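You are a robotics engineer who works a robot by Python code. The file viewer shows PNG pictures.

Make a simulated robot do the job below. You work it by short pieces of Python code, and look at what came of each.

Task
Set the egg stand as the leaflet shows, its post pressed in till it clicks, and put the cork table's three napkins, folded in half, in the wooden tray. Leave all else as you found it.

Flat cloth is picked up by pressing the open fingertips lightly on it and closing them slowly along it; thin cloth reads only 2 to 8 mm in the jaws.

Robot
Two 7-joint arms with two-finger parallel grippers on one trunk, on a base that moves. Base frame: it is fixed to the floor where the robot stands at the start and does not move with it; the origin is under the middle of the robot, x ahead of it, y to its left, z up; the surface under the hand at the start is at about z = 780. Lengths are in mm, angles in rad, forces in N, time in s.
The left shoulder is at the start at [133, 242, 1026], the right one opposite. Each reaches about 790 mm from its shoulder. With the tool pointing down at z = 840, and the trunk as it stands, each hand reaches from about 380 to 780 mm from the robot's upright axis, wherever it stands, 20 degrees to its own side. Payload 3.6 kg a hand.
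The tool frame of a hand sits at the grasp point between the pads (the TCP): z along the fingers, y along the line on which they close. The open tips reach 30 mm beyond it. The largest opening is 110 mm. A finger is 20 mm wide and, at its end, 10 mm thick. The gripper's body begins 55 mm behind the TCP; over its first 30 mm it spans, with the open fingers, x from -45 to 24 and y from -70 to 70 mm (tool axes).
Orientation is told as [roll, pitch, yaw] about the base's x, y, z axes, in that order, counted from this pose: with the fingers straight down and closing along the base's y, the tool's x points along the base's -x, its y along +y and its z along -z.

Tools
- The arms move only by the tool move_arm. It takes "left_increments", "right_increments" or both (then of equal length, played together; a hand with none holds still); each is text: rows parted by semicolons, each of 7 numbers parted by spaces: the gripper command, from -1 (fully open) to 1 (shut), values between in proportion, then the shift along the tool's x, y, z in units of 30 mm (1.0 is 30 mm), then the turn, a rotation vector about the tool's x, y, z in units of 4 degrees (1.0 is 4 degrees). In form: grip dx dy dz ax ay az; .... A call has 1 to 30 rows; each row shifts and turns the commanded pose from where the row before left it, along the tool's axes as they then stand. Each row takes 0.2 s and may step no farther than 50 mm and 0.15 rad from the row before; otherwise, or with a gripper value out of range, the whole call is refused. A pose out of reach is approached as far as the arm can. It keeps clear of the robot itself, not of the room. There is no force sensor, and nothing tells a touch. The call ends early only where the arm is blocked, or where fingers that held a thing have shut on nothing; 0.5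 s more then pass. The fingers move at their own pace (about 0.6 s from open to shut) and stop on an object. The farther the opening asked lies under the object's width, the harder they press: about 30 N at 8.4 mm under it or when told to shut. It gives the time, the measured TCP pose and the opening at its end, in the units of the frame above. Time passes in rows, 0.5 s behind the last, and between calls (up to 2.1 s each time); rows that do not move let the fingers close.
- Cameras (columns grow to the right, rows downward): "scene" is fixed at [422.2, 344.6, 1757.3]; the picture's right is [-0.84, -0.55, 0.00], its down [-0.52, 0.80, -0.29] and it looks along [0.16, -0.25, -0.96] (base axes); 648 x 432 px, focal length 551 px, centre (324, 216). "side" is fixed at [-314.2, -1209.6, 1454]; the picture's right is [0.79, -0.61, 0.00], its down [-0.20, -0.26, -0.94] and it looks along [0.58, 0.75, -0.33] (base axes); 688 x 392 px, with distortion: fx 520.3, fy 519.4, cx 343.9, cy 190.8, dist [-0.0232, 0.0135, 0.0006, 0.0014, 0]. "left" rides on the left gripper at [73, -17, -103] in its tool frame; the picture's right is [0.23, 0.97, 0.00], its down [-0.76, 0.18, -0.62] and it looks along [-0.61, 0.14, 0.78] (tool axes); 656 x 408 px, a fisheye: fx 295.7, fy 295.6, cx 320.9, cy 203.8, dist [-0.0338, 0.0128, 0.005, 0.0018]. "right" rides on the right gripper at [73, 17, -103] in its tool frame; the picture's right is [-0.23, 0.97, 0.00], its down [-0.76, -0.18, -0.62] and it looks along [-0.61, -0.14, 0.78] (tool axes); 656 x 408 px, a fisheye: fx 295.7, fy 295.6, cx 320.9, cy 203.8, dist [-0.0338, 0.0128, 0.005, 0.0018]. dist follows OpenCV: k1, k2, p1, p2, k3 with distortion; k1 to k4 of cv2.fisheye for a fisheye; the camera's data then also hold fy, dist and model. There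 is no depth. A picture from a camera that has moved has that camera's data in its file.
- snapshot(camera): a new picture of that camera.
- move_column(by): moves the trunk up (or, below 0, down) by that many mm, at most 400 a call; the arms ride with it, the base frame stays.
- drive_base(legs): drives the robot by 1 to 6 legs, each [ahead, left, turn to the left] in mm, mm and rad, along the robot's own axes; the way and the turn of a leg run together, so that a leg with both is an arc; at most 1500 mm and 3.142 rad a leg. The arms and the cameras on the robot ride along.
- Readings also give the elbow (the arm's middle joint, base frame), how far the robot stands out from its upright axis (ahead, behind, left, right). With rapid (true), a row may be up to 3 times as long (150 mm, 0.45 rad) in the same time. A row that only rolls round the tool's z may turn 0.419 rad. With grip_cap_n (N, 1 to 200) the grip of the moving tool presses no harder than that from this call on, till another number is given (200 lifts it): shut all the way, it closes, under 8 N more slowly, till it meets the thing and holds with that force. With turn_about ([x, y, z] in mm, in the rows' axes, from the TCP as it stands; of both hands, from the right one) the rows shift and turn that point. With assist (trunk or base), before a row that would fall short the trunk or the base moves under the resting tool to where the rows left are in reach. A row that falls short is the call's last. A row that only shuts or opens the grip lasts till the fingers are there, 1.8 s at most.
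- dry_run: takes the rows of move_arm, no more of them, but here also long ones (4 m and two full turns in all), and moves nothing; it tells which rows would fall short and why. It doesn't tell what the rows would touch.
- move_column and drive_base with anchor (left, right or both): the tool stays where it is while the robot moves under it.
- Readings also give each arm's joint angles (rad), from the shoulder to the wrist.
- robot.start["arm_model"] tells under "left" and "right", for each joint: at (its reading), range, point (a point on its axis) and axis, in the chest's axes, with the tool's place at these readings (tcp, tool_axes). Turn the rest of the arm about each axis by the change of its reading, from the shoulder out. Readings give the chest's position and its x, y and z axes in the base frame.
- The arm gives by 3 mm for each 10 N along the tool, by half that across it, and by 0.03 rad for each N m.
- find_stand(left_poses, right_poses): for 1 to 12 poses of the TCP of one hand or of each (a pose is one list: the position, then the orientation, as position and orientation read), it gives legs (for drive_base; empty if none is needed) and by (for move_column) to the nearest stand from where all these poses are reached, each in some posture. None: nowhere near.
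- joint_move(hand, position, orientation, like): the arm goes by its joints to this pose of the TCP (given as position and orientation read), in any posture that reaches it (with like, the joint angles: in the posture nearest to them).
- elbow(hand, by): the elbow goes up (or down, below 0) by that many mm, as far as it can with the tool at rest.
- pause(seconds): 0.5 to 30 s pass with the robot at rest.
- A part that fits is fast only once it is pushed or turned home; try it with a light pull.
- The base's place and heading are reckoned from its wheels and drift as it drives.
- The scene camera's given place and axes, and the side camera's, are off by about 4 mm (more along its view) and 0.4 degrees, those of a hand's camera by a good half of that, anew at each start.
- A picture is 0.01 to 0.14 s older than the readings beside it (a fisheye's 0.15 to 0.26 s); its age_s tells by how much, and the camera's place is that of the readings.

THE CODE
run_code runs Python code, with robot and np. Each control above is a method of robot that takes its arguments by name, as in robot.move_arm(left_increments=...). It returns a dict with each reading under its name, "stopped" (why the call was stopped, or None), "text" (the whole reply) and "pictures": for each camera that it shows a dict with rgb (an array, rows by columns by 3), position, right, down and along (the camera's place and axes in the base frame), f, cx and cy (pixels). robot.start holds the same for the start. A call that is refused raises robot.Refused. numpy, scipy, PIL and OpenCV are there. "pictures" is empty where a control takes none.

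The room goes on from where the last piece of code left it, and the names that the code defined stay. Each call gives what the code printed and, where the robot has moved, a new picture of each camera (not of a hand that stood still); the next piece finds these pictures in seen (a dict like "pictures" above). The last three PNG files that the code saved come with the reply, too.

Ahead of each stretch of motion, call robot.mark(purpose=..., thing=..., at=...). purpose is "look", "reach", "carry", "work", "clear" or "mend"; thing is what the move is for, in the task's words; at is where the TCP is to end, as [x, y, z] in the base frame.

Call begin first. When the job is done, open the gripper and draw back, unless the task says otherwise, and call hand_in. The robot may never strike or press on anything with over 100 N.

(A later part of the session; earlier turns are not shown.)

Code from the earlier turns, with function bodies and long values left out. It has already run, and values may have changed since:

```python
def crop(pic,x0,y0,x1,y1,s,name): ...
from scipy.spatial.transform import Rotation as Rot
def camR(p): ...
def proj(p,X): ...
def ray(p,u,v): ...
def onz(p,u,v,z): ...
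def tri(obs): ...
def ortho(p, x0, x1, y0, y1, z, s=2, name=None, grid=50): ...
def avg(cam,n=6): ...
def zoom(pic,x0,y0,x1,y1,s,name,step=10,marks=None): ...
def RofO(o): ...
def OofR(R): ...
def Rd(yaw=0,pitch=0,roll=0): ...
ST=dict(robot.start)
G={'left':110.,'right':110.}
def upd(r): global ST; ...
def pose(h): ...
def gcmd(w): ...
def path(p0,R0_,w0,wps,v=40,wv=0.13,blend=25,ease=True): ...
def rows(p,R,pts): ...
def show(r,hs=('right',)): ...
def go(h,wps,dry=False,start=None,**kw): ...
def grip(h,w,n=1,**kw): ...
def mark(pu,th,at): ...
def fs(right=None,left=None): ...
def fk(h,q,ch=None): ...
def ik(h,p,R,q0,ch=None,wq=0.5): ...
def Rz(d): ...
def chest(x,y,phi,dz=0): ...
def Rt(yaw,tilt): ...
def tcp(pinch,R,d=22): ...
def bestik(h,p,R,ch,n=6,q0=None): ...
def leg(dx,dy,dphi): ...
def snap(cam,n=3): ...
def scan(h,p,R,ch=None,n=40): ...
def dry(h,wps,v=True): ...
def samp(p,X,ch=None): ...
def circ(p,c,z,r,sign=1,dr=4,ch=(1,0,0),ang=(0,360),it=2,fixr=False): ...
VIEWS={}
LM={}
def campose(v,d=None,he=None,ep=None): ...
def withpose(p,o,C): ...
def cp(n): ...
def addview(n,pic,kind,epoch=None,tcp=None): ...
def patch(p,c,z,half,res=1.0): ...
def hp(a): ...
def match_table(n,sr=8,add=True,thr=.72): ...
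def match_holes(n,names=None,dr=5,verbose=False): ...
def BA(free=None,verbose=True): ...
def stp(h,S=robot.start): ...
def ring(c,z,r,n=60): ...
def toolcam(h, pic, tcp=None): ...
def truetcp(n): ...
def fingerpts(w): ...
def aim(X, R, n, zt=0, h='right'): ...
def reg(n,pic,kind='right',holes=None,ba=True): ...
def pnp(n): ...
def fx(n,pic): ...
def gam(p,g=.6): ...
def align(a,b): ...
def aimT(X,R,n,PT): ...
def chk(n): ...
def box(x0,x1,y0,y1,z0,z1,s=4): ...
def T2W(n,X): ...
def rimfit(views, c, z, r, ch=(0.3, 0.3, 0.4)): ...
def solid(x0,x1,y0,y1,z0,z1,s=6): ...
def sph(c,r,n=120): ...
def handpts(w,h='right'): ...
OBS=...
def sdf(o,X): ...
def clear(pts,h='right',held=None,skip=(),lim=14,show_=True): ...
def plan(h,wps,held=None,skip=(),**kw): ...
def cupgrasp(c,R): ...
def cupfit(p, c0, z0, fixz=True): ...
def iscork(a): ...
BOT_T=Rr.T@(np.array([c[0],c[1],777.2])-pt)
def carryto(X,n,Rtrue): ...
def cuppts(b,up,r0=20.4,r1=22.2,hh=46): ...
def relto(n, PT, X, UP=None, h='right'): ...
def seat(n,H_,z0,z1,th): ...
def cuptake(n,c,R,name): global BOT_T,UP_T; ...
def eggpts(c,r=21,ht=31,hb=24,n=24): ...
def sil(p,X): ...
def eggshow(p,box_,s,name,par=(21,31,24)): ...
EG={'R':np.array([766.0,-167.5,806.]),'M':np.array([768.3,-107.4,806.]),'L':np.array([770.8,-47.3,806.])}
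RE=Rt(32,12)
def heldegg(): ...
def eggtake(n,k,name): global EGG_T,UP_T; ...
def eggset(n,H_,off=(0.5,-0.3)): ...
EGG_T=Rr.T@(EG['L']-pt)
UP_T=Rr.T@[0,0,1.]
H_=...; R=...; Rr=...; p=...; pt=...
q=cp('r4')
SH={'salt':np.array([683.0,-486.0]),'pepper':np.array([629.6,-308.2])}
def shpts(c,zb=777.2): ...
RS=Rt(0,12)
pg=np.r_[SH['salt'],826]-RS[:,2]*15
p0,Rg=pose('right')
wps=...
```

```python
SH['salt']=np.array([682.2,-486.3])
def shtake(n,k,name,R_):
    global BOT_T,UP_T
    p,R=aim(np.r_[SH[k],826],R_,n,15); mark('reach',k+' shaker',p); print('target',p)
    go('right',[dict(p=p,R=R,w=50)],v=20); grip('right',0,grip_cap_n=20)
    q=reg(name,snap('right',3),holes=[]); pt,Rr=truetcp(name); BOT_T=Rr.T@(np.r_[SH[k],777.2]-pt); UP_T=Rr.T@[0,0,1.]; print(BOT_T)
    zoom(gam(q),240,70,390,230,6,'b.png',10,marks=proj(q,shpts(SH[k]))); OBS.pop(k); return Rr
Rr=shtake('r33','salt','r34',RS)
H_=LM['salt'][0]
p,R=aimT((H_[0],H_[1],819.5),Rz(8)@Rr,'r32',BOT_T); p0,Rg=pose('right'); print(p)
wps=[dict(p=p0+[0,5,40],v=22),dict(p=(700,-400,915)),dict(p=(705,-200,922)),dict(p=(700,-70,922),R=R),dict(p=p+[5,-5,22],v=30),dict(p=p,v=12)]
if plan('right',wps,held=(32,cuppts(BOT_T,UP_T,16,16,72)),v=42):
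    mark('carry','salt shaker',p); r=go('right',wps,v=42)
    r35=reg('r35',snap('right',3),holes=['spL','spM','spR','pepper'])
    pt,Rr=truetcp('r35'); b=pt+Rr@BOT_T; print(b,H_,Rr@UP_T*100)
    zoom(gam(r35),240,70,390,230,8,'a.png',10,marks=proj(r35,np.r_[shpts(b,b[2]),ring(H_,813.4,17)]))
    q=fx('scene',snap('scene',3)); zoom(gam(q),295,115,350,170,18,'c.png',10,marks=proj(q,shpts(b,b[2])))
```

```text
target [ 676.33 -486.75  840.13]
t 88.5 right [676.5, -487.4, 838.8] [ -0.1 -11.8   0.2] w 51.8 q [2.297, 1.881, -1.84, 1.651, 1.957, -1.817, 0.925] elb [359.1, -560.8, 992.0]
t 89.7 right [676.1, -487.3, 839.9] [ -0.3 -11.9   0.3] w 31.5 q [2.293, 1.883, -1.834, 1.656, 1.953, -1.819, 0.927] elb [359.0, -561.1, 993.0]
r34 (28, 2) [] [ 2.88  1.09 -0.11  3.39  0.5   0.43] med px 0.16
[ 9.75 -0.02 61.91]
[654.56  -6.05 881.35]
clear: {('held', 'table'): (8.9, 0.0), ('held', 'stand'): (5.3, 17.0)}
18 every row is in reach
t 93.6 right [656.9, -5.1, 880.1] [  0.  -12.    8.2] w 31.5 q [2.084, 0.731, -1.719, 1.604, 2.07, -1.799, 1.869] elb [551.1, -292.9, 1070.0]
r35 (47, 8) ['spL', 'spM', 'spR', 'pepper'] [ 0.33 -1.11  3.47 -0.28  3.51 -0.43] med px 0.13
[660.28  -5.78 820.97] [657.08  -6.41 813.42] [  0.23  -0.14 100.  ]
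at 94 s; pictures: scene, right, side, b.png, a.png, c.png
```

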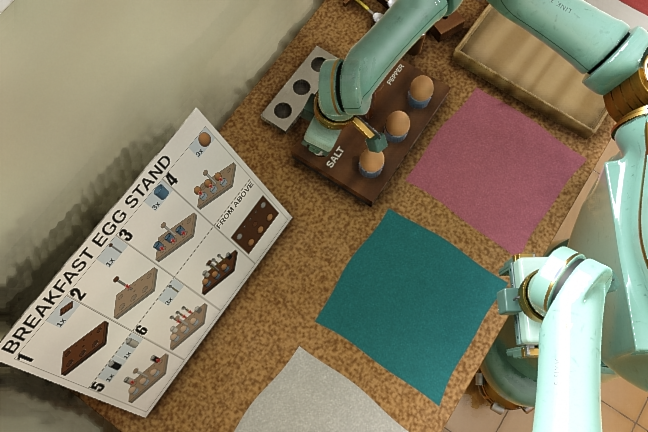

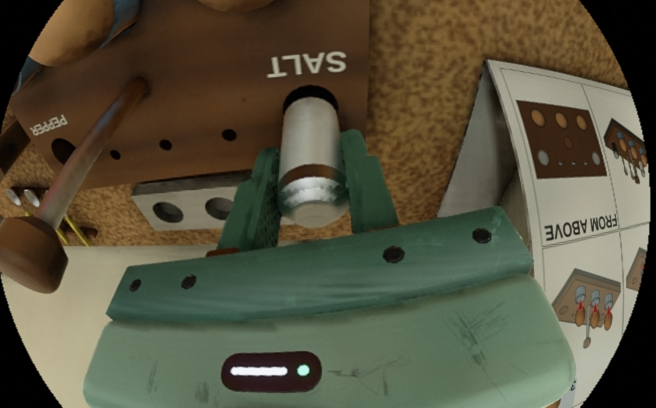

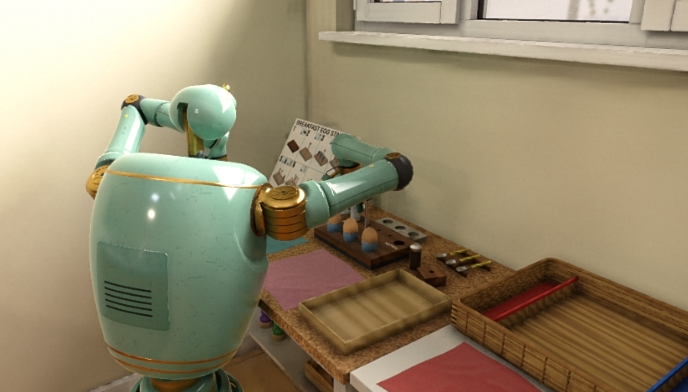

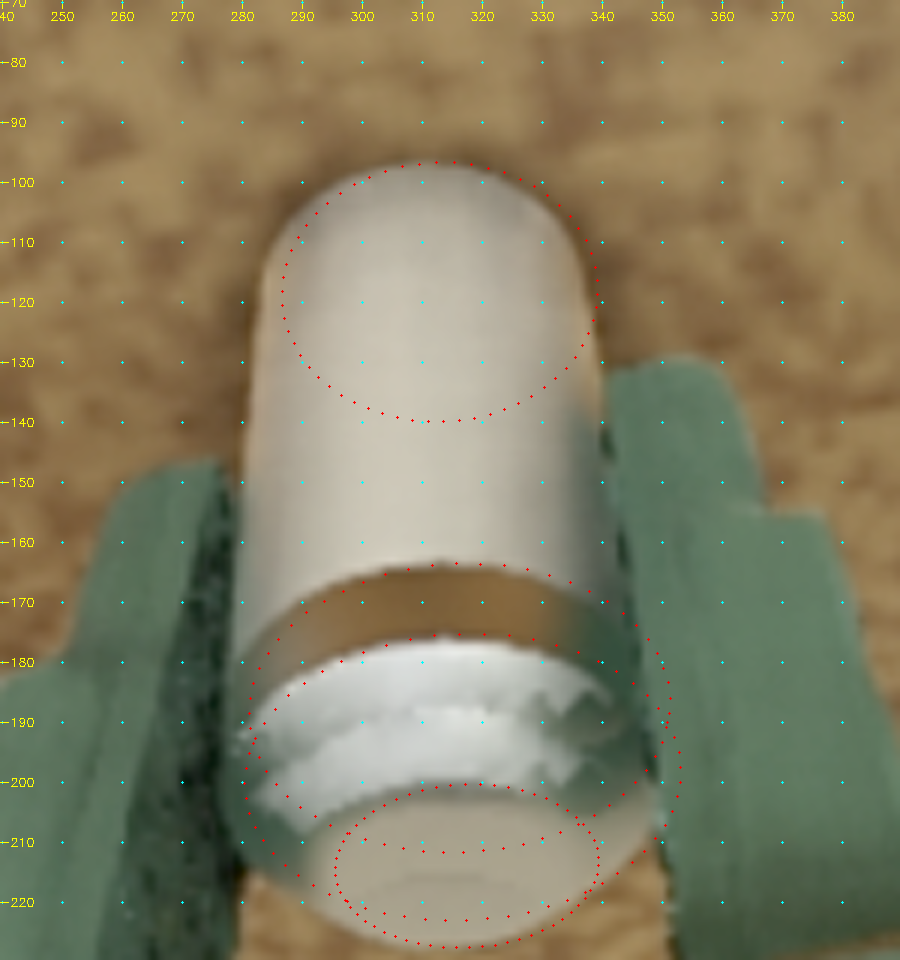

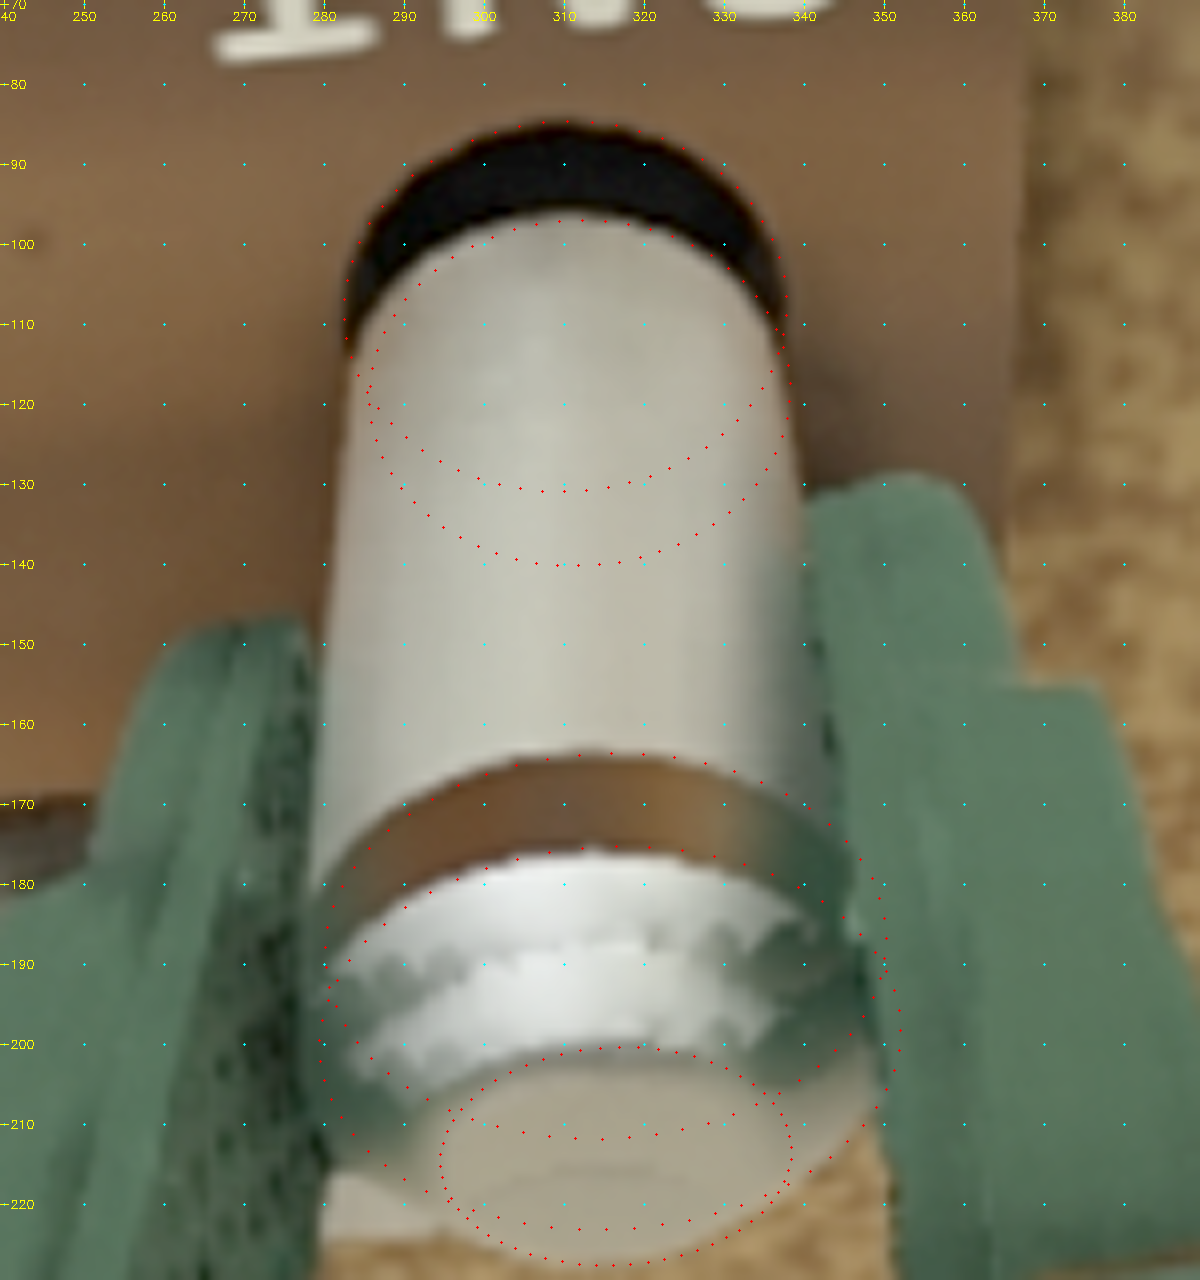

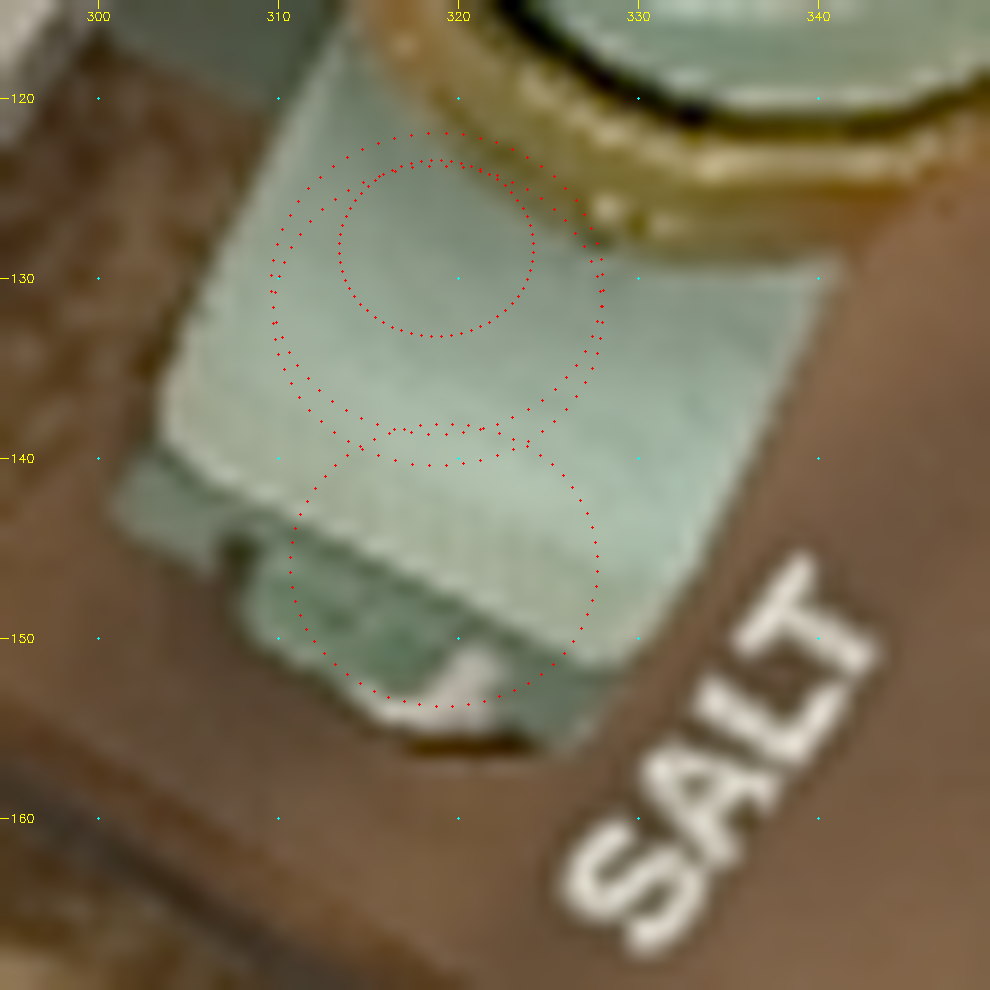

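```python
s=robot.snapshot(camera='right'); print([k for k in s]); print(s['text'][:300])
L=[];Q=[]
for n,v in VIEWS.items():
    if v['kind']=='right':
        p,R=v['tcp']; o=R.T@(v['pic']['position']-p); C=camR(v['pic']).T; U,_,Vt=np.linalg.svd(C); C=R.T@U@Vt; L.append(o); Q.append(C)
Cm=Rot.from_matrix(Q).mean().as_matrix(); om=np.median(L,0); print(om)
for (n,o,C) in zip([n for n,v in VIEWS.items() if v['kind']=='right'],L,Q): print(n,o-om,Rot.from_matrix(C@Cm.T).as_rotvec()*1000)
print([robot.snapshot(camera='right')['pictures']['right']['position'] for _ in range(3)],seen['right']['position'])
```

```text
['stopped', 'text', 'taken', 'pictures']
taken
[  74.4    18.55 -102.59]
r0 [ 0.02 -0.29  0.45] [-0.86  0.45  0.28]
r1 [-0.85  0.06  0.14] [-1.15  1.62  0.79]
r2 [-0.64  0.3   0.23] [0.93 0.05 1.05]
r3 [-0.3   0.01  0.03] [-0.23  0.59  0.68]
r4 [-0.4   0.    0.11] [ 1.25  0.49 -0.89]
r5 [0.03 0.16 0.26] [ 0.46 -0.76  0.44]
r6 [-0.56  0.14  0.02] [0.9  0.43 0.88]
r7 [-0.24  0.15  0.16] [ 0.56 -0.89 -0.59]
r8 [-0.28  0.4   0.15] [-0.85  0.41  0.71]
r9 [-0.46  0.06 -0.09] [-0.1   1.2  -0.21]
r10 [-0.36  0.07  0.22] [ 0.23 -0.16 -0.75]
r11 [-0.49  0.03  0.04] [-0.19 -0.1  -0.77]
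r12 [ 0.07 -0.44 -0.45] [-0.07  0.69 -0.86]
r13 [ 0.18 -0.24 -0.21] [-0.03 -0.39  0.1 ]
r14 [ 0.07 -0.   -0.  ] [-0.55 -0.31  0.29]
r15 [ 0.26  0.11 -0.15] [ 1.01 -1.38 -0.11]
r16 [ 0.42 -0.35 -0.23] [-0.82  0.12  0.15]
r17 [ 0.24 -0.37 -0.21] [-0.21 -1.17 -0.5 ]
r18 [ 0.17 -0.36 -0.21] [-1.18  0.19 -0.08]
r19 [ 0.25 -0.25  0.  ] [-0.55  0.01 -0.83]
r20 [-0.02 -0.52 -0.1 ] [-0.73  0.21  0.35]
r21 [ 0.24 -0.15 -0.06] [-0.12 -0.85  0.16]
r22 [ 0.15 -0.64 -0.06] [-0.58 -0.33 -1.55]
r23 [-0.06 -0.14  0.19] [ 0.75 -0.03  0.83]
r24 [-0.71  0.44  0.13] [-0.    0.85  0.73]
r25 [-0.62  0.25  0.18] [0.82 0.46 0.42]
r26 [ 0.2  -0.52 -0.05] [-0.37 -0.93 -0.16]
r27 [-0.59  0.41  0.25] [ 0.57 -0.02  0.1 ]
r28 [-0.73  0.2   0.32] [ 0.87  0.48 -0.48]
r29 [ 0.14 -0.07 -0.04] [0.41 0.04 0.15]
r30 [-0.55  0.02 -0.06] [-0.11 -0.2  -0.29]
r31 [-0.97  0.27 -0.08] [ 1.12 -0.01 -0.03]
r32 [ 0.06 -0.16 -0.09] [-0.6   0.33  0.42]
r33 [ 0.36 -0.32  0.05] [-0.64 -0.25  0.59]
r34 [ 0.03 -0.49 -0.08] [ 0.61 -0.55 -0.31]
r35 [ 0.15 -0.13 -0.11] [-0.54 -0.31 -0.73]
[array([561. ,  -0.3, 965.1]), array([561. ,  -0.3, 965.1]), array([561. ,  -0.3, 965.1])] [561.   -0.3 965.1]
at 94 s; pictures: none, as the robot has not moved
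```

```python
OM,CM=om.copy(),Cm.copy()
_snap=snap
def snap(cam,n=3):
    q=avg(cam,n)
    if cam in('left','right'):
        q['tcp']=pose(cam)
        if cam=='right':
            p,R=q['tcp']; q=withpose(q,p+R@OM,R@CM)
    return q
r=seat('r35',H_+[.5,.7,0],817,792.3,'salt shaker')
r36=reg('r36',snap('right',2),holes=['spL','spM','spR','pepper']); pt,Rr=truetcp('r36'); b=pt+Rr@BOT_T; print('foot',b)
```

```text
target [654.06  -4.94 851.42]
t 95.2 right [653.4, -5.4, 857.2] [  0.1 -12.3   8.2] w 31.5 q [2.037, 0.738, -1.724, 1.625, 2.005, -1.751, 1.873] elb [552.2, -293.9, 1058.1]
r36 (35, 3) ['spL', 'spM', 'spR', 'pepper'] [-0.19  0.03 -1.27 -1.5   6.58  0.25] med px 0.15
foot [656.42  -4.83 793.34]
at 95 s; pictures: scene, right, side
```

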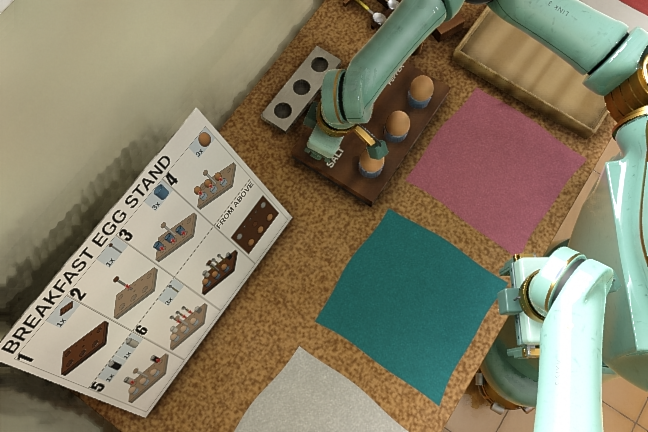

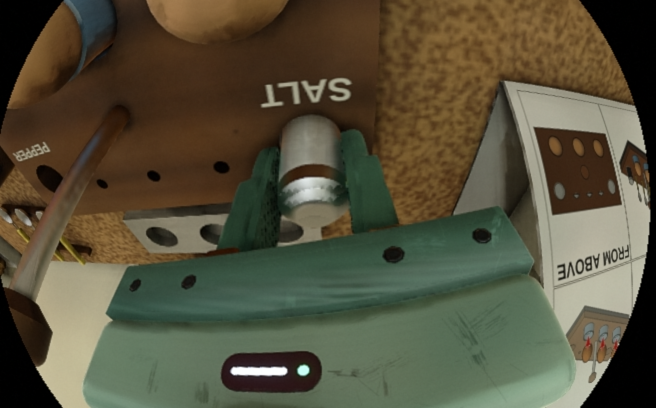

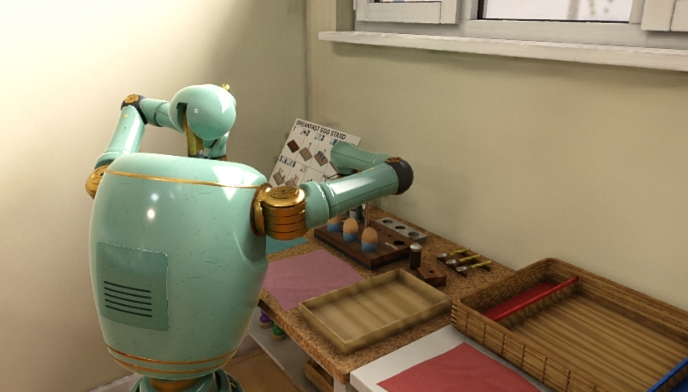

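```python
def release(h,w,up):
    p,R=pose(h); L=rows(p,R,[(p+[0,0,up],R,G[h]),(p+[0,0,up],R,w)]) if up else rows(p,R,[(p,R,w)])
    r=upd(robot.move_arm(**{h+'_increments':';'.join(L)})); G[h]=w; show(r,(h,))
mark('clear','salt shaker',pose('right')[0]+[0,0,60]); release('right',50,5)
OBS['saltin']=('c',657.1,-6.4,16.2,793,866)
RS2=Rt(0,10); pg=np.r_[SH['pepper'],826]-RS2[:,2]*15; p0,Rg=pose('right')
wps=[dict(p=p0+[0,0,55],v=25),dict(p=(690,-70,922)),dict(p=(692,-170,922),R=RS2),dict(p=pg+[12,25,72],w=54),dict(p=pg+[0,0,50],v=20),dict(n=1)]
if plan('right',wps,v=45):
    mark('reach','pepper shaker',pg+[0,0,50]); r=go('right',wps,v=45)
    r37=reg('r37',snap('right',3),holes=['pepper','spR'])
    zoom(gam(r37),230,40,400,200,6,'a.png',10,marks=proj(r37,shpts(SH['pepper'])))
```

```text
t 96.1 right [653.7, -5.3, 856.4] [  0.1 -12.2   8.2] w 50.6 q [2.037, 0.738, -1.724, 1.628, 2.005, -1.751, 1.874] elb [552.2, -293.9, 1058.1]
clear: {('finger', 'saltin'): (6.5, 1.5)}
13 every row is in reach
t 99.0 right [626.2, -307.8, 893.2] [-0.1 -9.9 -0.2] w 53.6 q [2.22, 1.648, -1.695, 2.068, 2.187, -2.053, 1.684] elb [417.9, -531.2, 1024.9]
r37 (41, 16) ['pepper', 'spR'] [ 1.16  0.61 -0.3   2.18  1.75  1.55] med px 0.15
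at 99 s; pictures: scene, right, side, a.png
```

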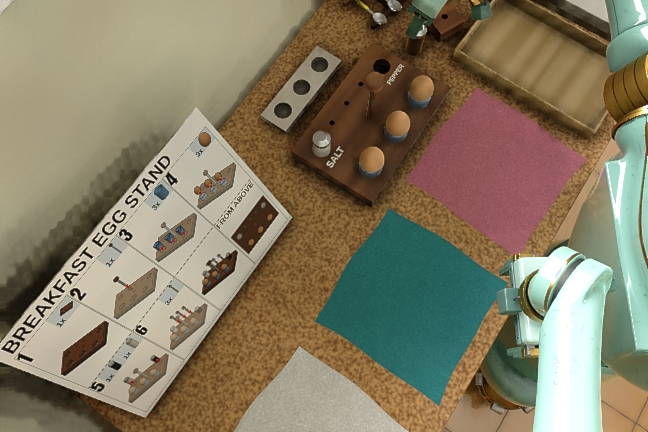

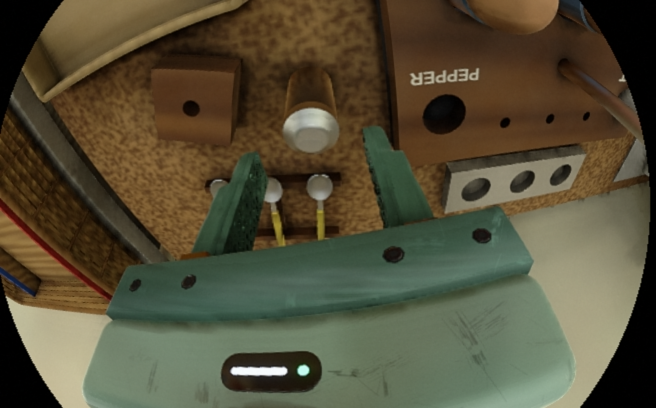

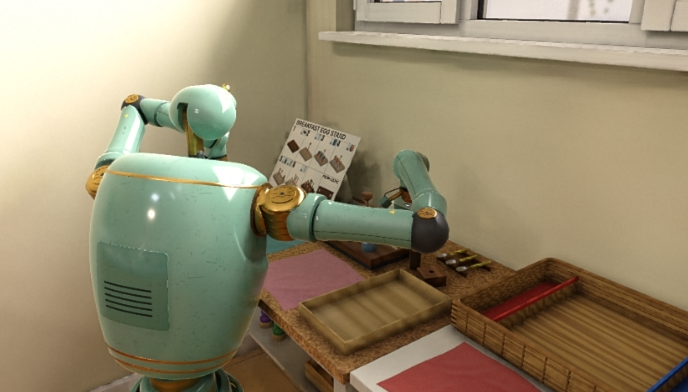

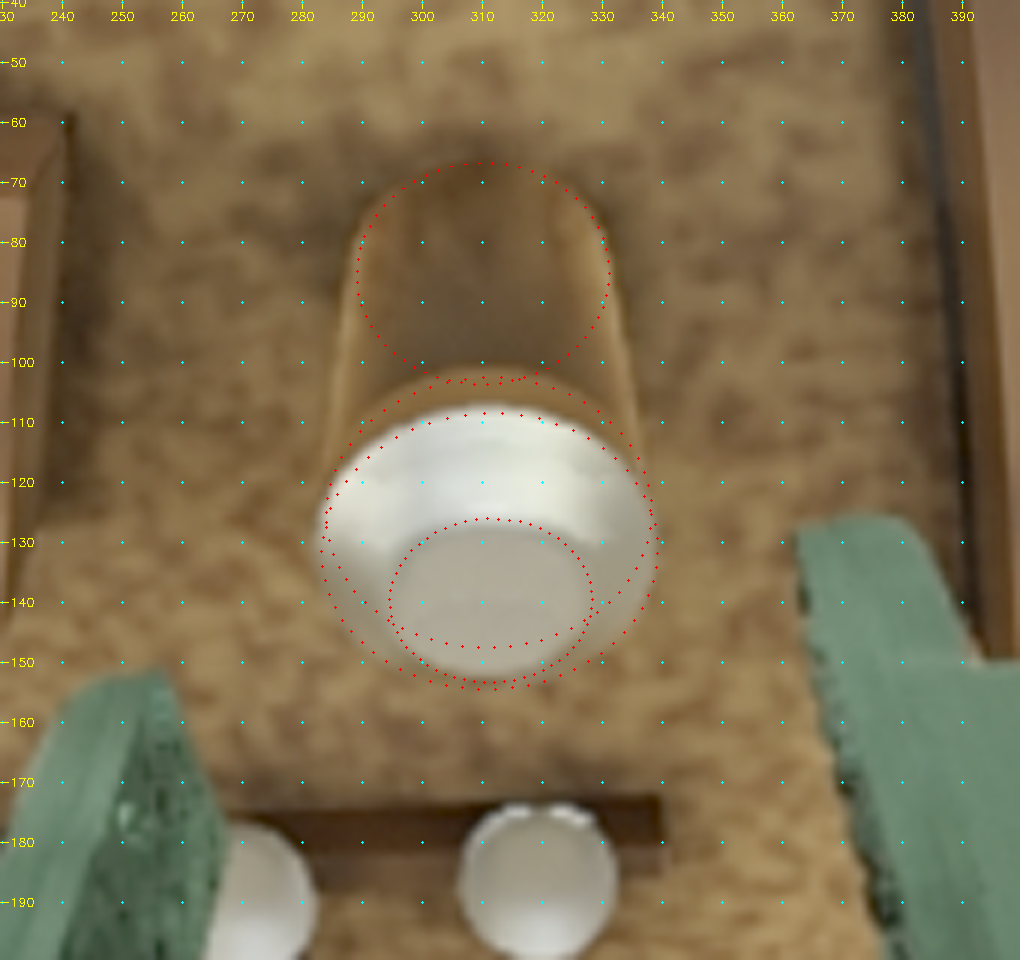

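```python
SH['pepper']=np.array([629.1,-308.4])
Rr=shtake('r37','pepper','r38',RS2); BOT_T[1]=-1.3
H_=LM['pepper'][0]
p,R=aimT((H_[0],H_[1],818.5),Rr,'r38',BOT_T); p0,Rg=pose('right'); print(p)
wps=[dict(p=p0+[0,3,34],v=22),dict(p=p0+[8,30,58],v=30),dict(p=p+[-2,-8,14],v=30,R=R),dict(p=p,v=12),dict(n=1)]
if plan('right',wps,held=(32,cuppts(BOT_T,UP_T,16,16,72)),v=42):
    mark('carry','pepper shaker',p); r=go('right',wps,v=42)
    r39=reg('r39',snap('right',3),holes=['spL','spM','spR'])
    pt,Rr=truetcp('r39'); b=pt+Rr@BOT_T; print(b,H_,Rr@UP_T*100)
    zoom(gam(r39),240,70,390,230,7,'a.png',10,marks=proj(r39,np.r_[shpts(b,b[2]),ring(H_,813.4,17)]))
```

```text
target [ 625.33 -307.91  841.08]
t 100.2 right [625.1, -308.4, 840.4] [-0.3 -9.8 -0.2] w 50.6 q [2.122, 1.669, -1.778, 2.089, 1.99, -1.829, 1.587] elb [413.1, -535.1, 1020.0]
t 101.2 right [625.5, -308.5, 840.5] [ -0.1 -10.   -0.2] w 31.5 q [2.121, 1.67, -1.777, 2.089, 1.986, -1.822, 1.581] elb [412.0, -534.9, 1020.1]
r38 (34, 1) [] [ 0.58  0.15 -1.4   3.09  2.93  0.62] med px 0.18
[ 7.62 -0.11 61.5 ]
[ 649.27 -215.98  881.8 ]
clear: {('held', 'table'): (9.2, 0.0), ('held', 'stand'): (6.4, 7.0)}
9 every row is in reach
t 103.4 right [648.6, -215.5, 881.0] [ -0.3 -10.2  -0.1] w 31.5 q [2.224, 1.353, -1.805, 1.974, 2.114, -1.902, 1.806] elb [482.9, -471.0, 1051.0]
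r39 (55, 1) ['spL', 'spM', 'spR'] [ 0.14 -0.38 -0.83 -0.84  4.14 -0.4 ] med px 0.15
[ 651.87 -217.54  818.29] [ 652.86 -217.06  813.41] [ -0.18   0.69 100.  ]
at 103 s; pictures: scene, right, side, b.png, a.png
```

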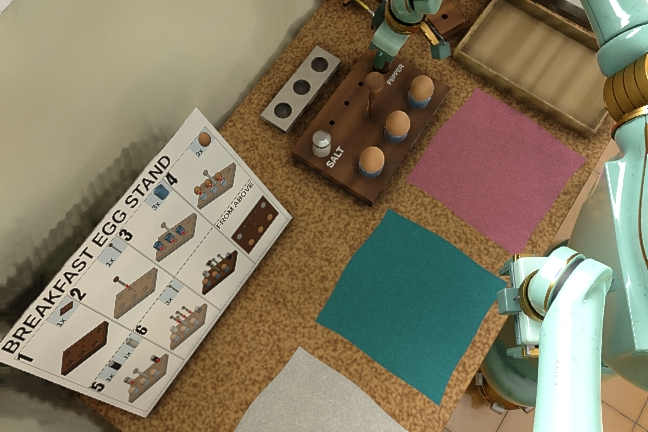

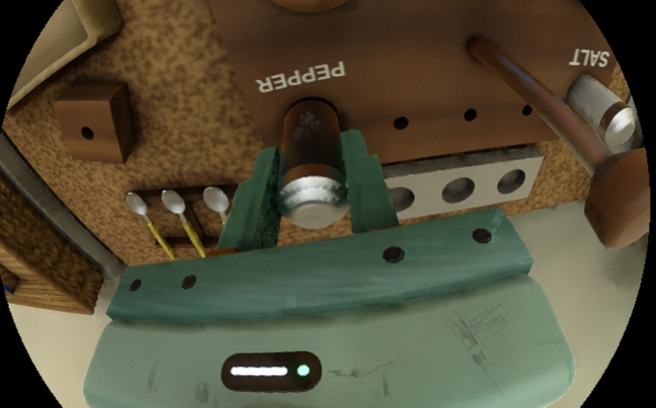

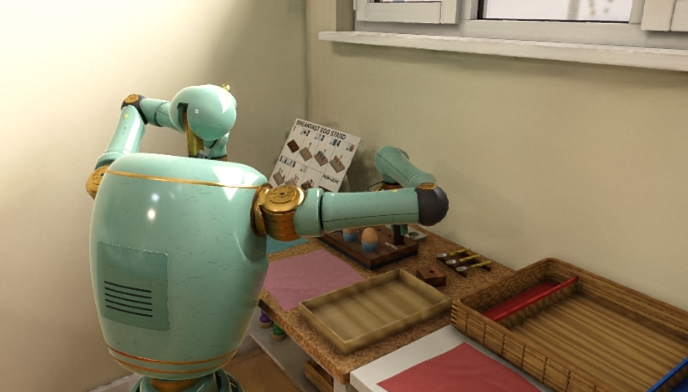

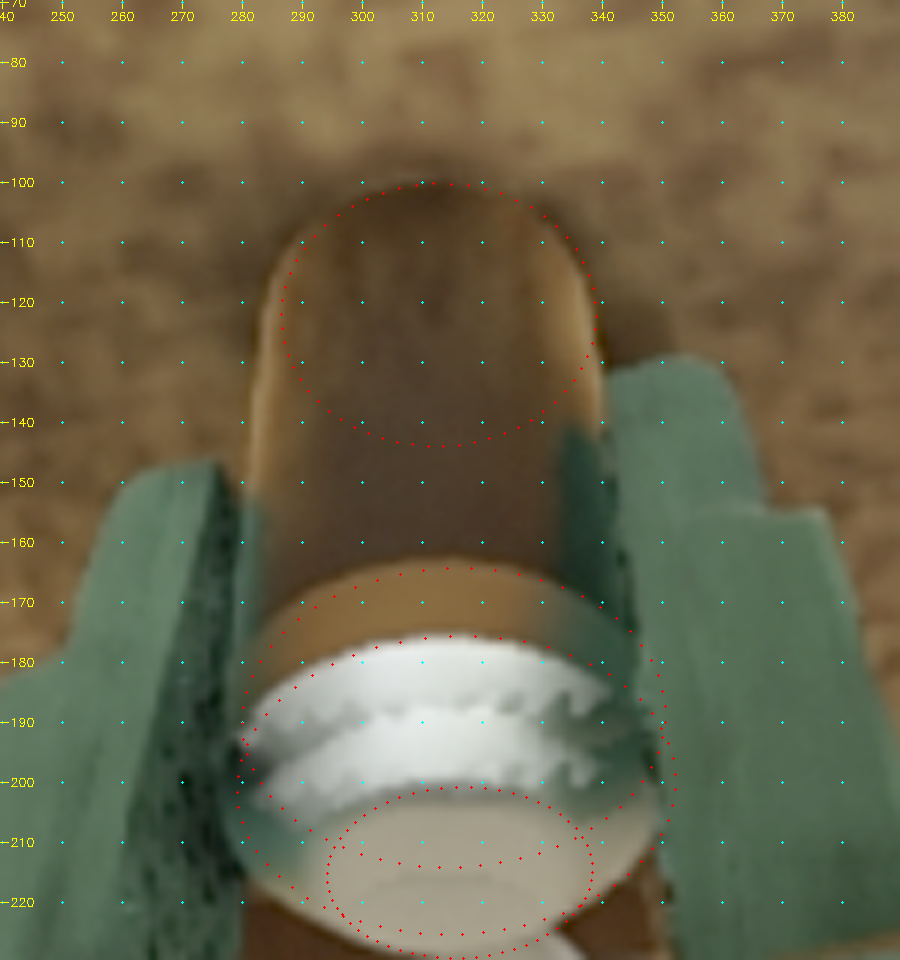

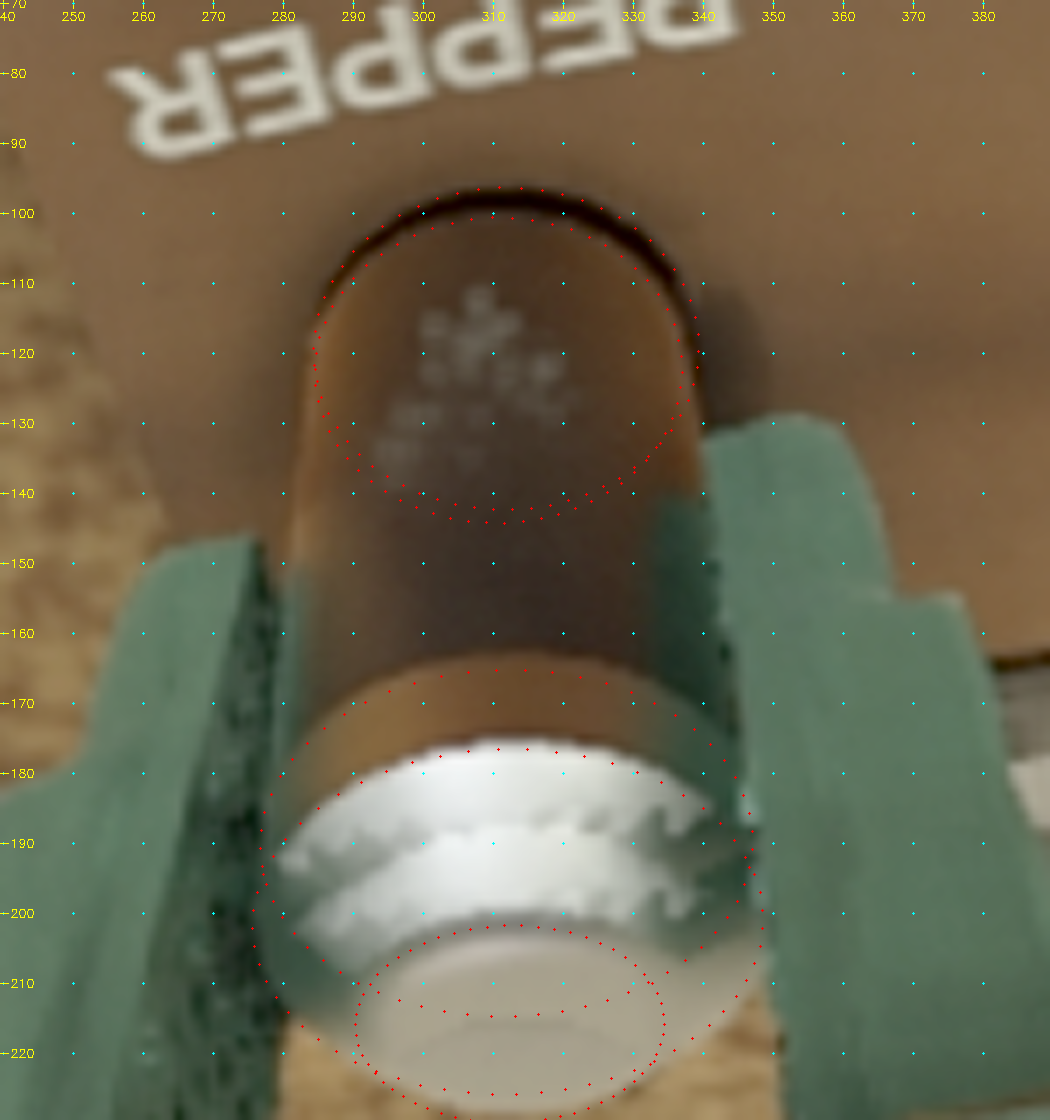

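```python
r=seat('r39',H_+[.2,0,0],816.5,792.6,'pepper shaker')
r40=reg('r40',snap('right',2),holes=['spL','spM','spR']); pt,Rr=truetcp('r40'); b=pt+Rr@BOT_T; print('foot',b)
ortho(cp('r20'),690,850,-470,-290,793,7,'a.png',grid=10)
ortho(cp('r33'),690,850,-470,-290,793,7,'b.png',grid=10)
ortho(cp('r1'),690,850,-470,-290,793,7,'c.png',grid=10);
```

```text
target [ 649.91 -215.45  855.33]
t 104.9 right [650.0, -215.0, 856.3] [ 0.  -9.9 -0.2] w 31.5 q [2.159, 1.358, -1.813, 1.972, 2.037, -1.813, 1.766] elb [483.2, -471.9, 1044.0]
r40 (35, 1) ['spL', 'spM', 'spR'] [ 0.13 -0.21  1.38  0.73  5.35 -0.05] med px 0.20
foot [ 652.87 -216.48  795.77]
at 105 s; pictures: scene, right, side, a.png, b.png, c.png
```

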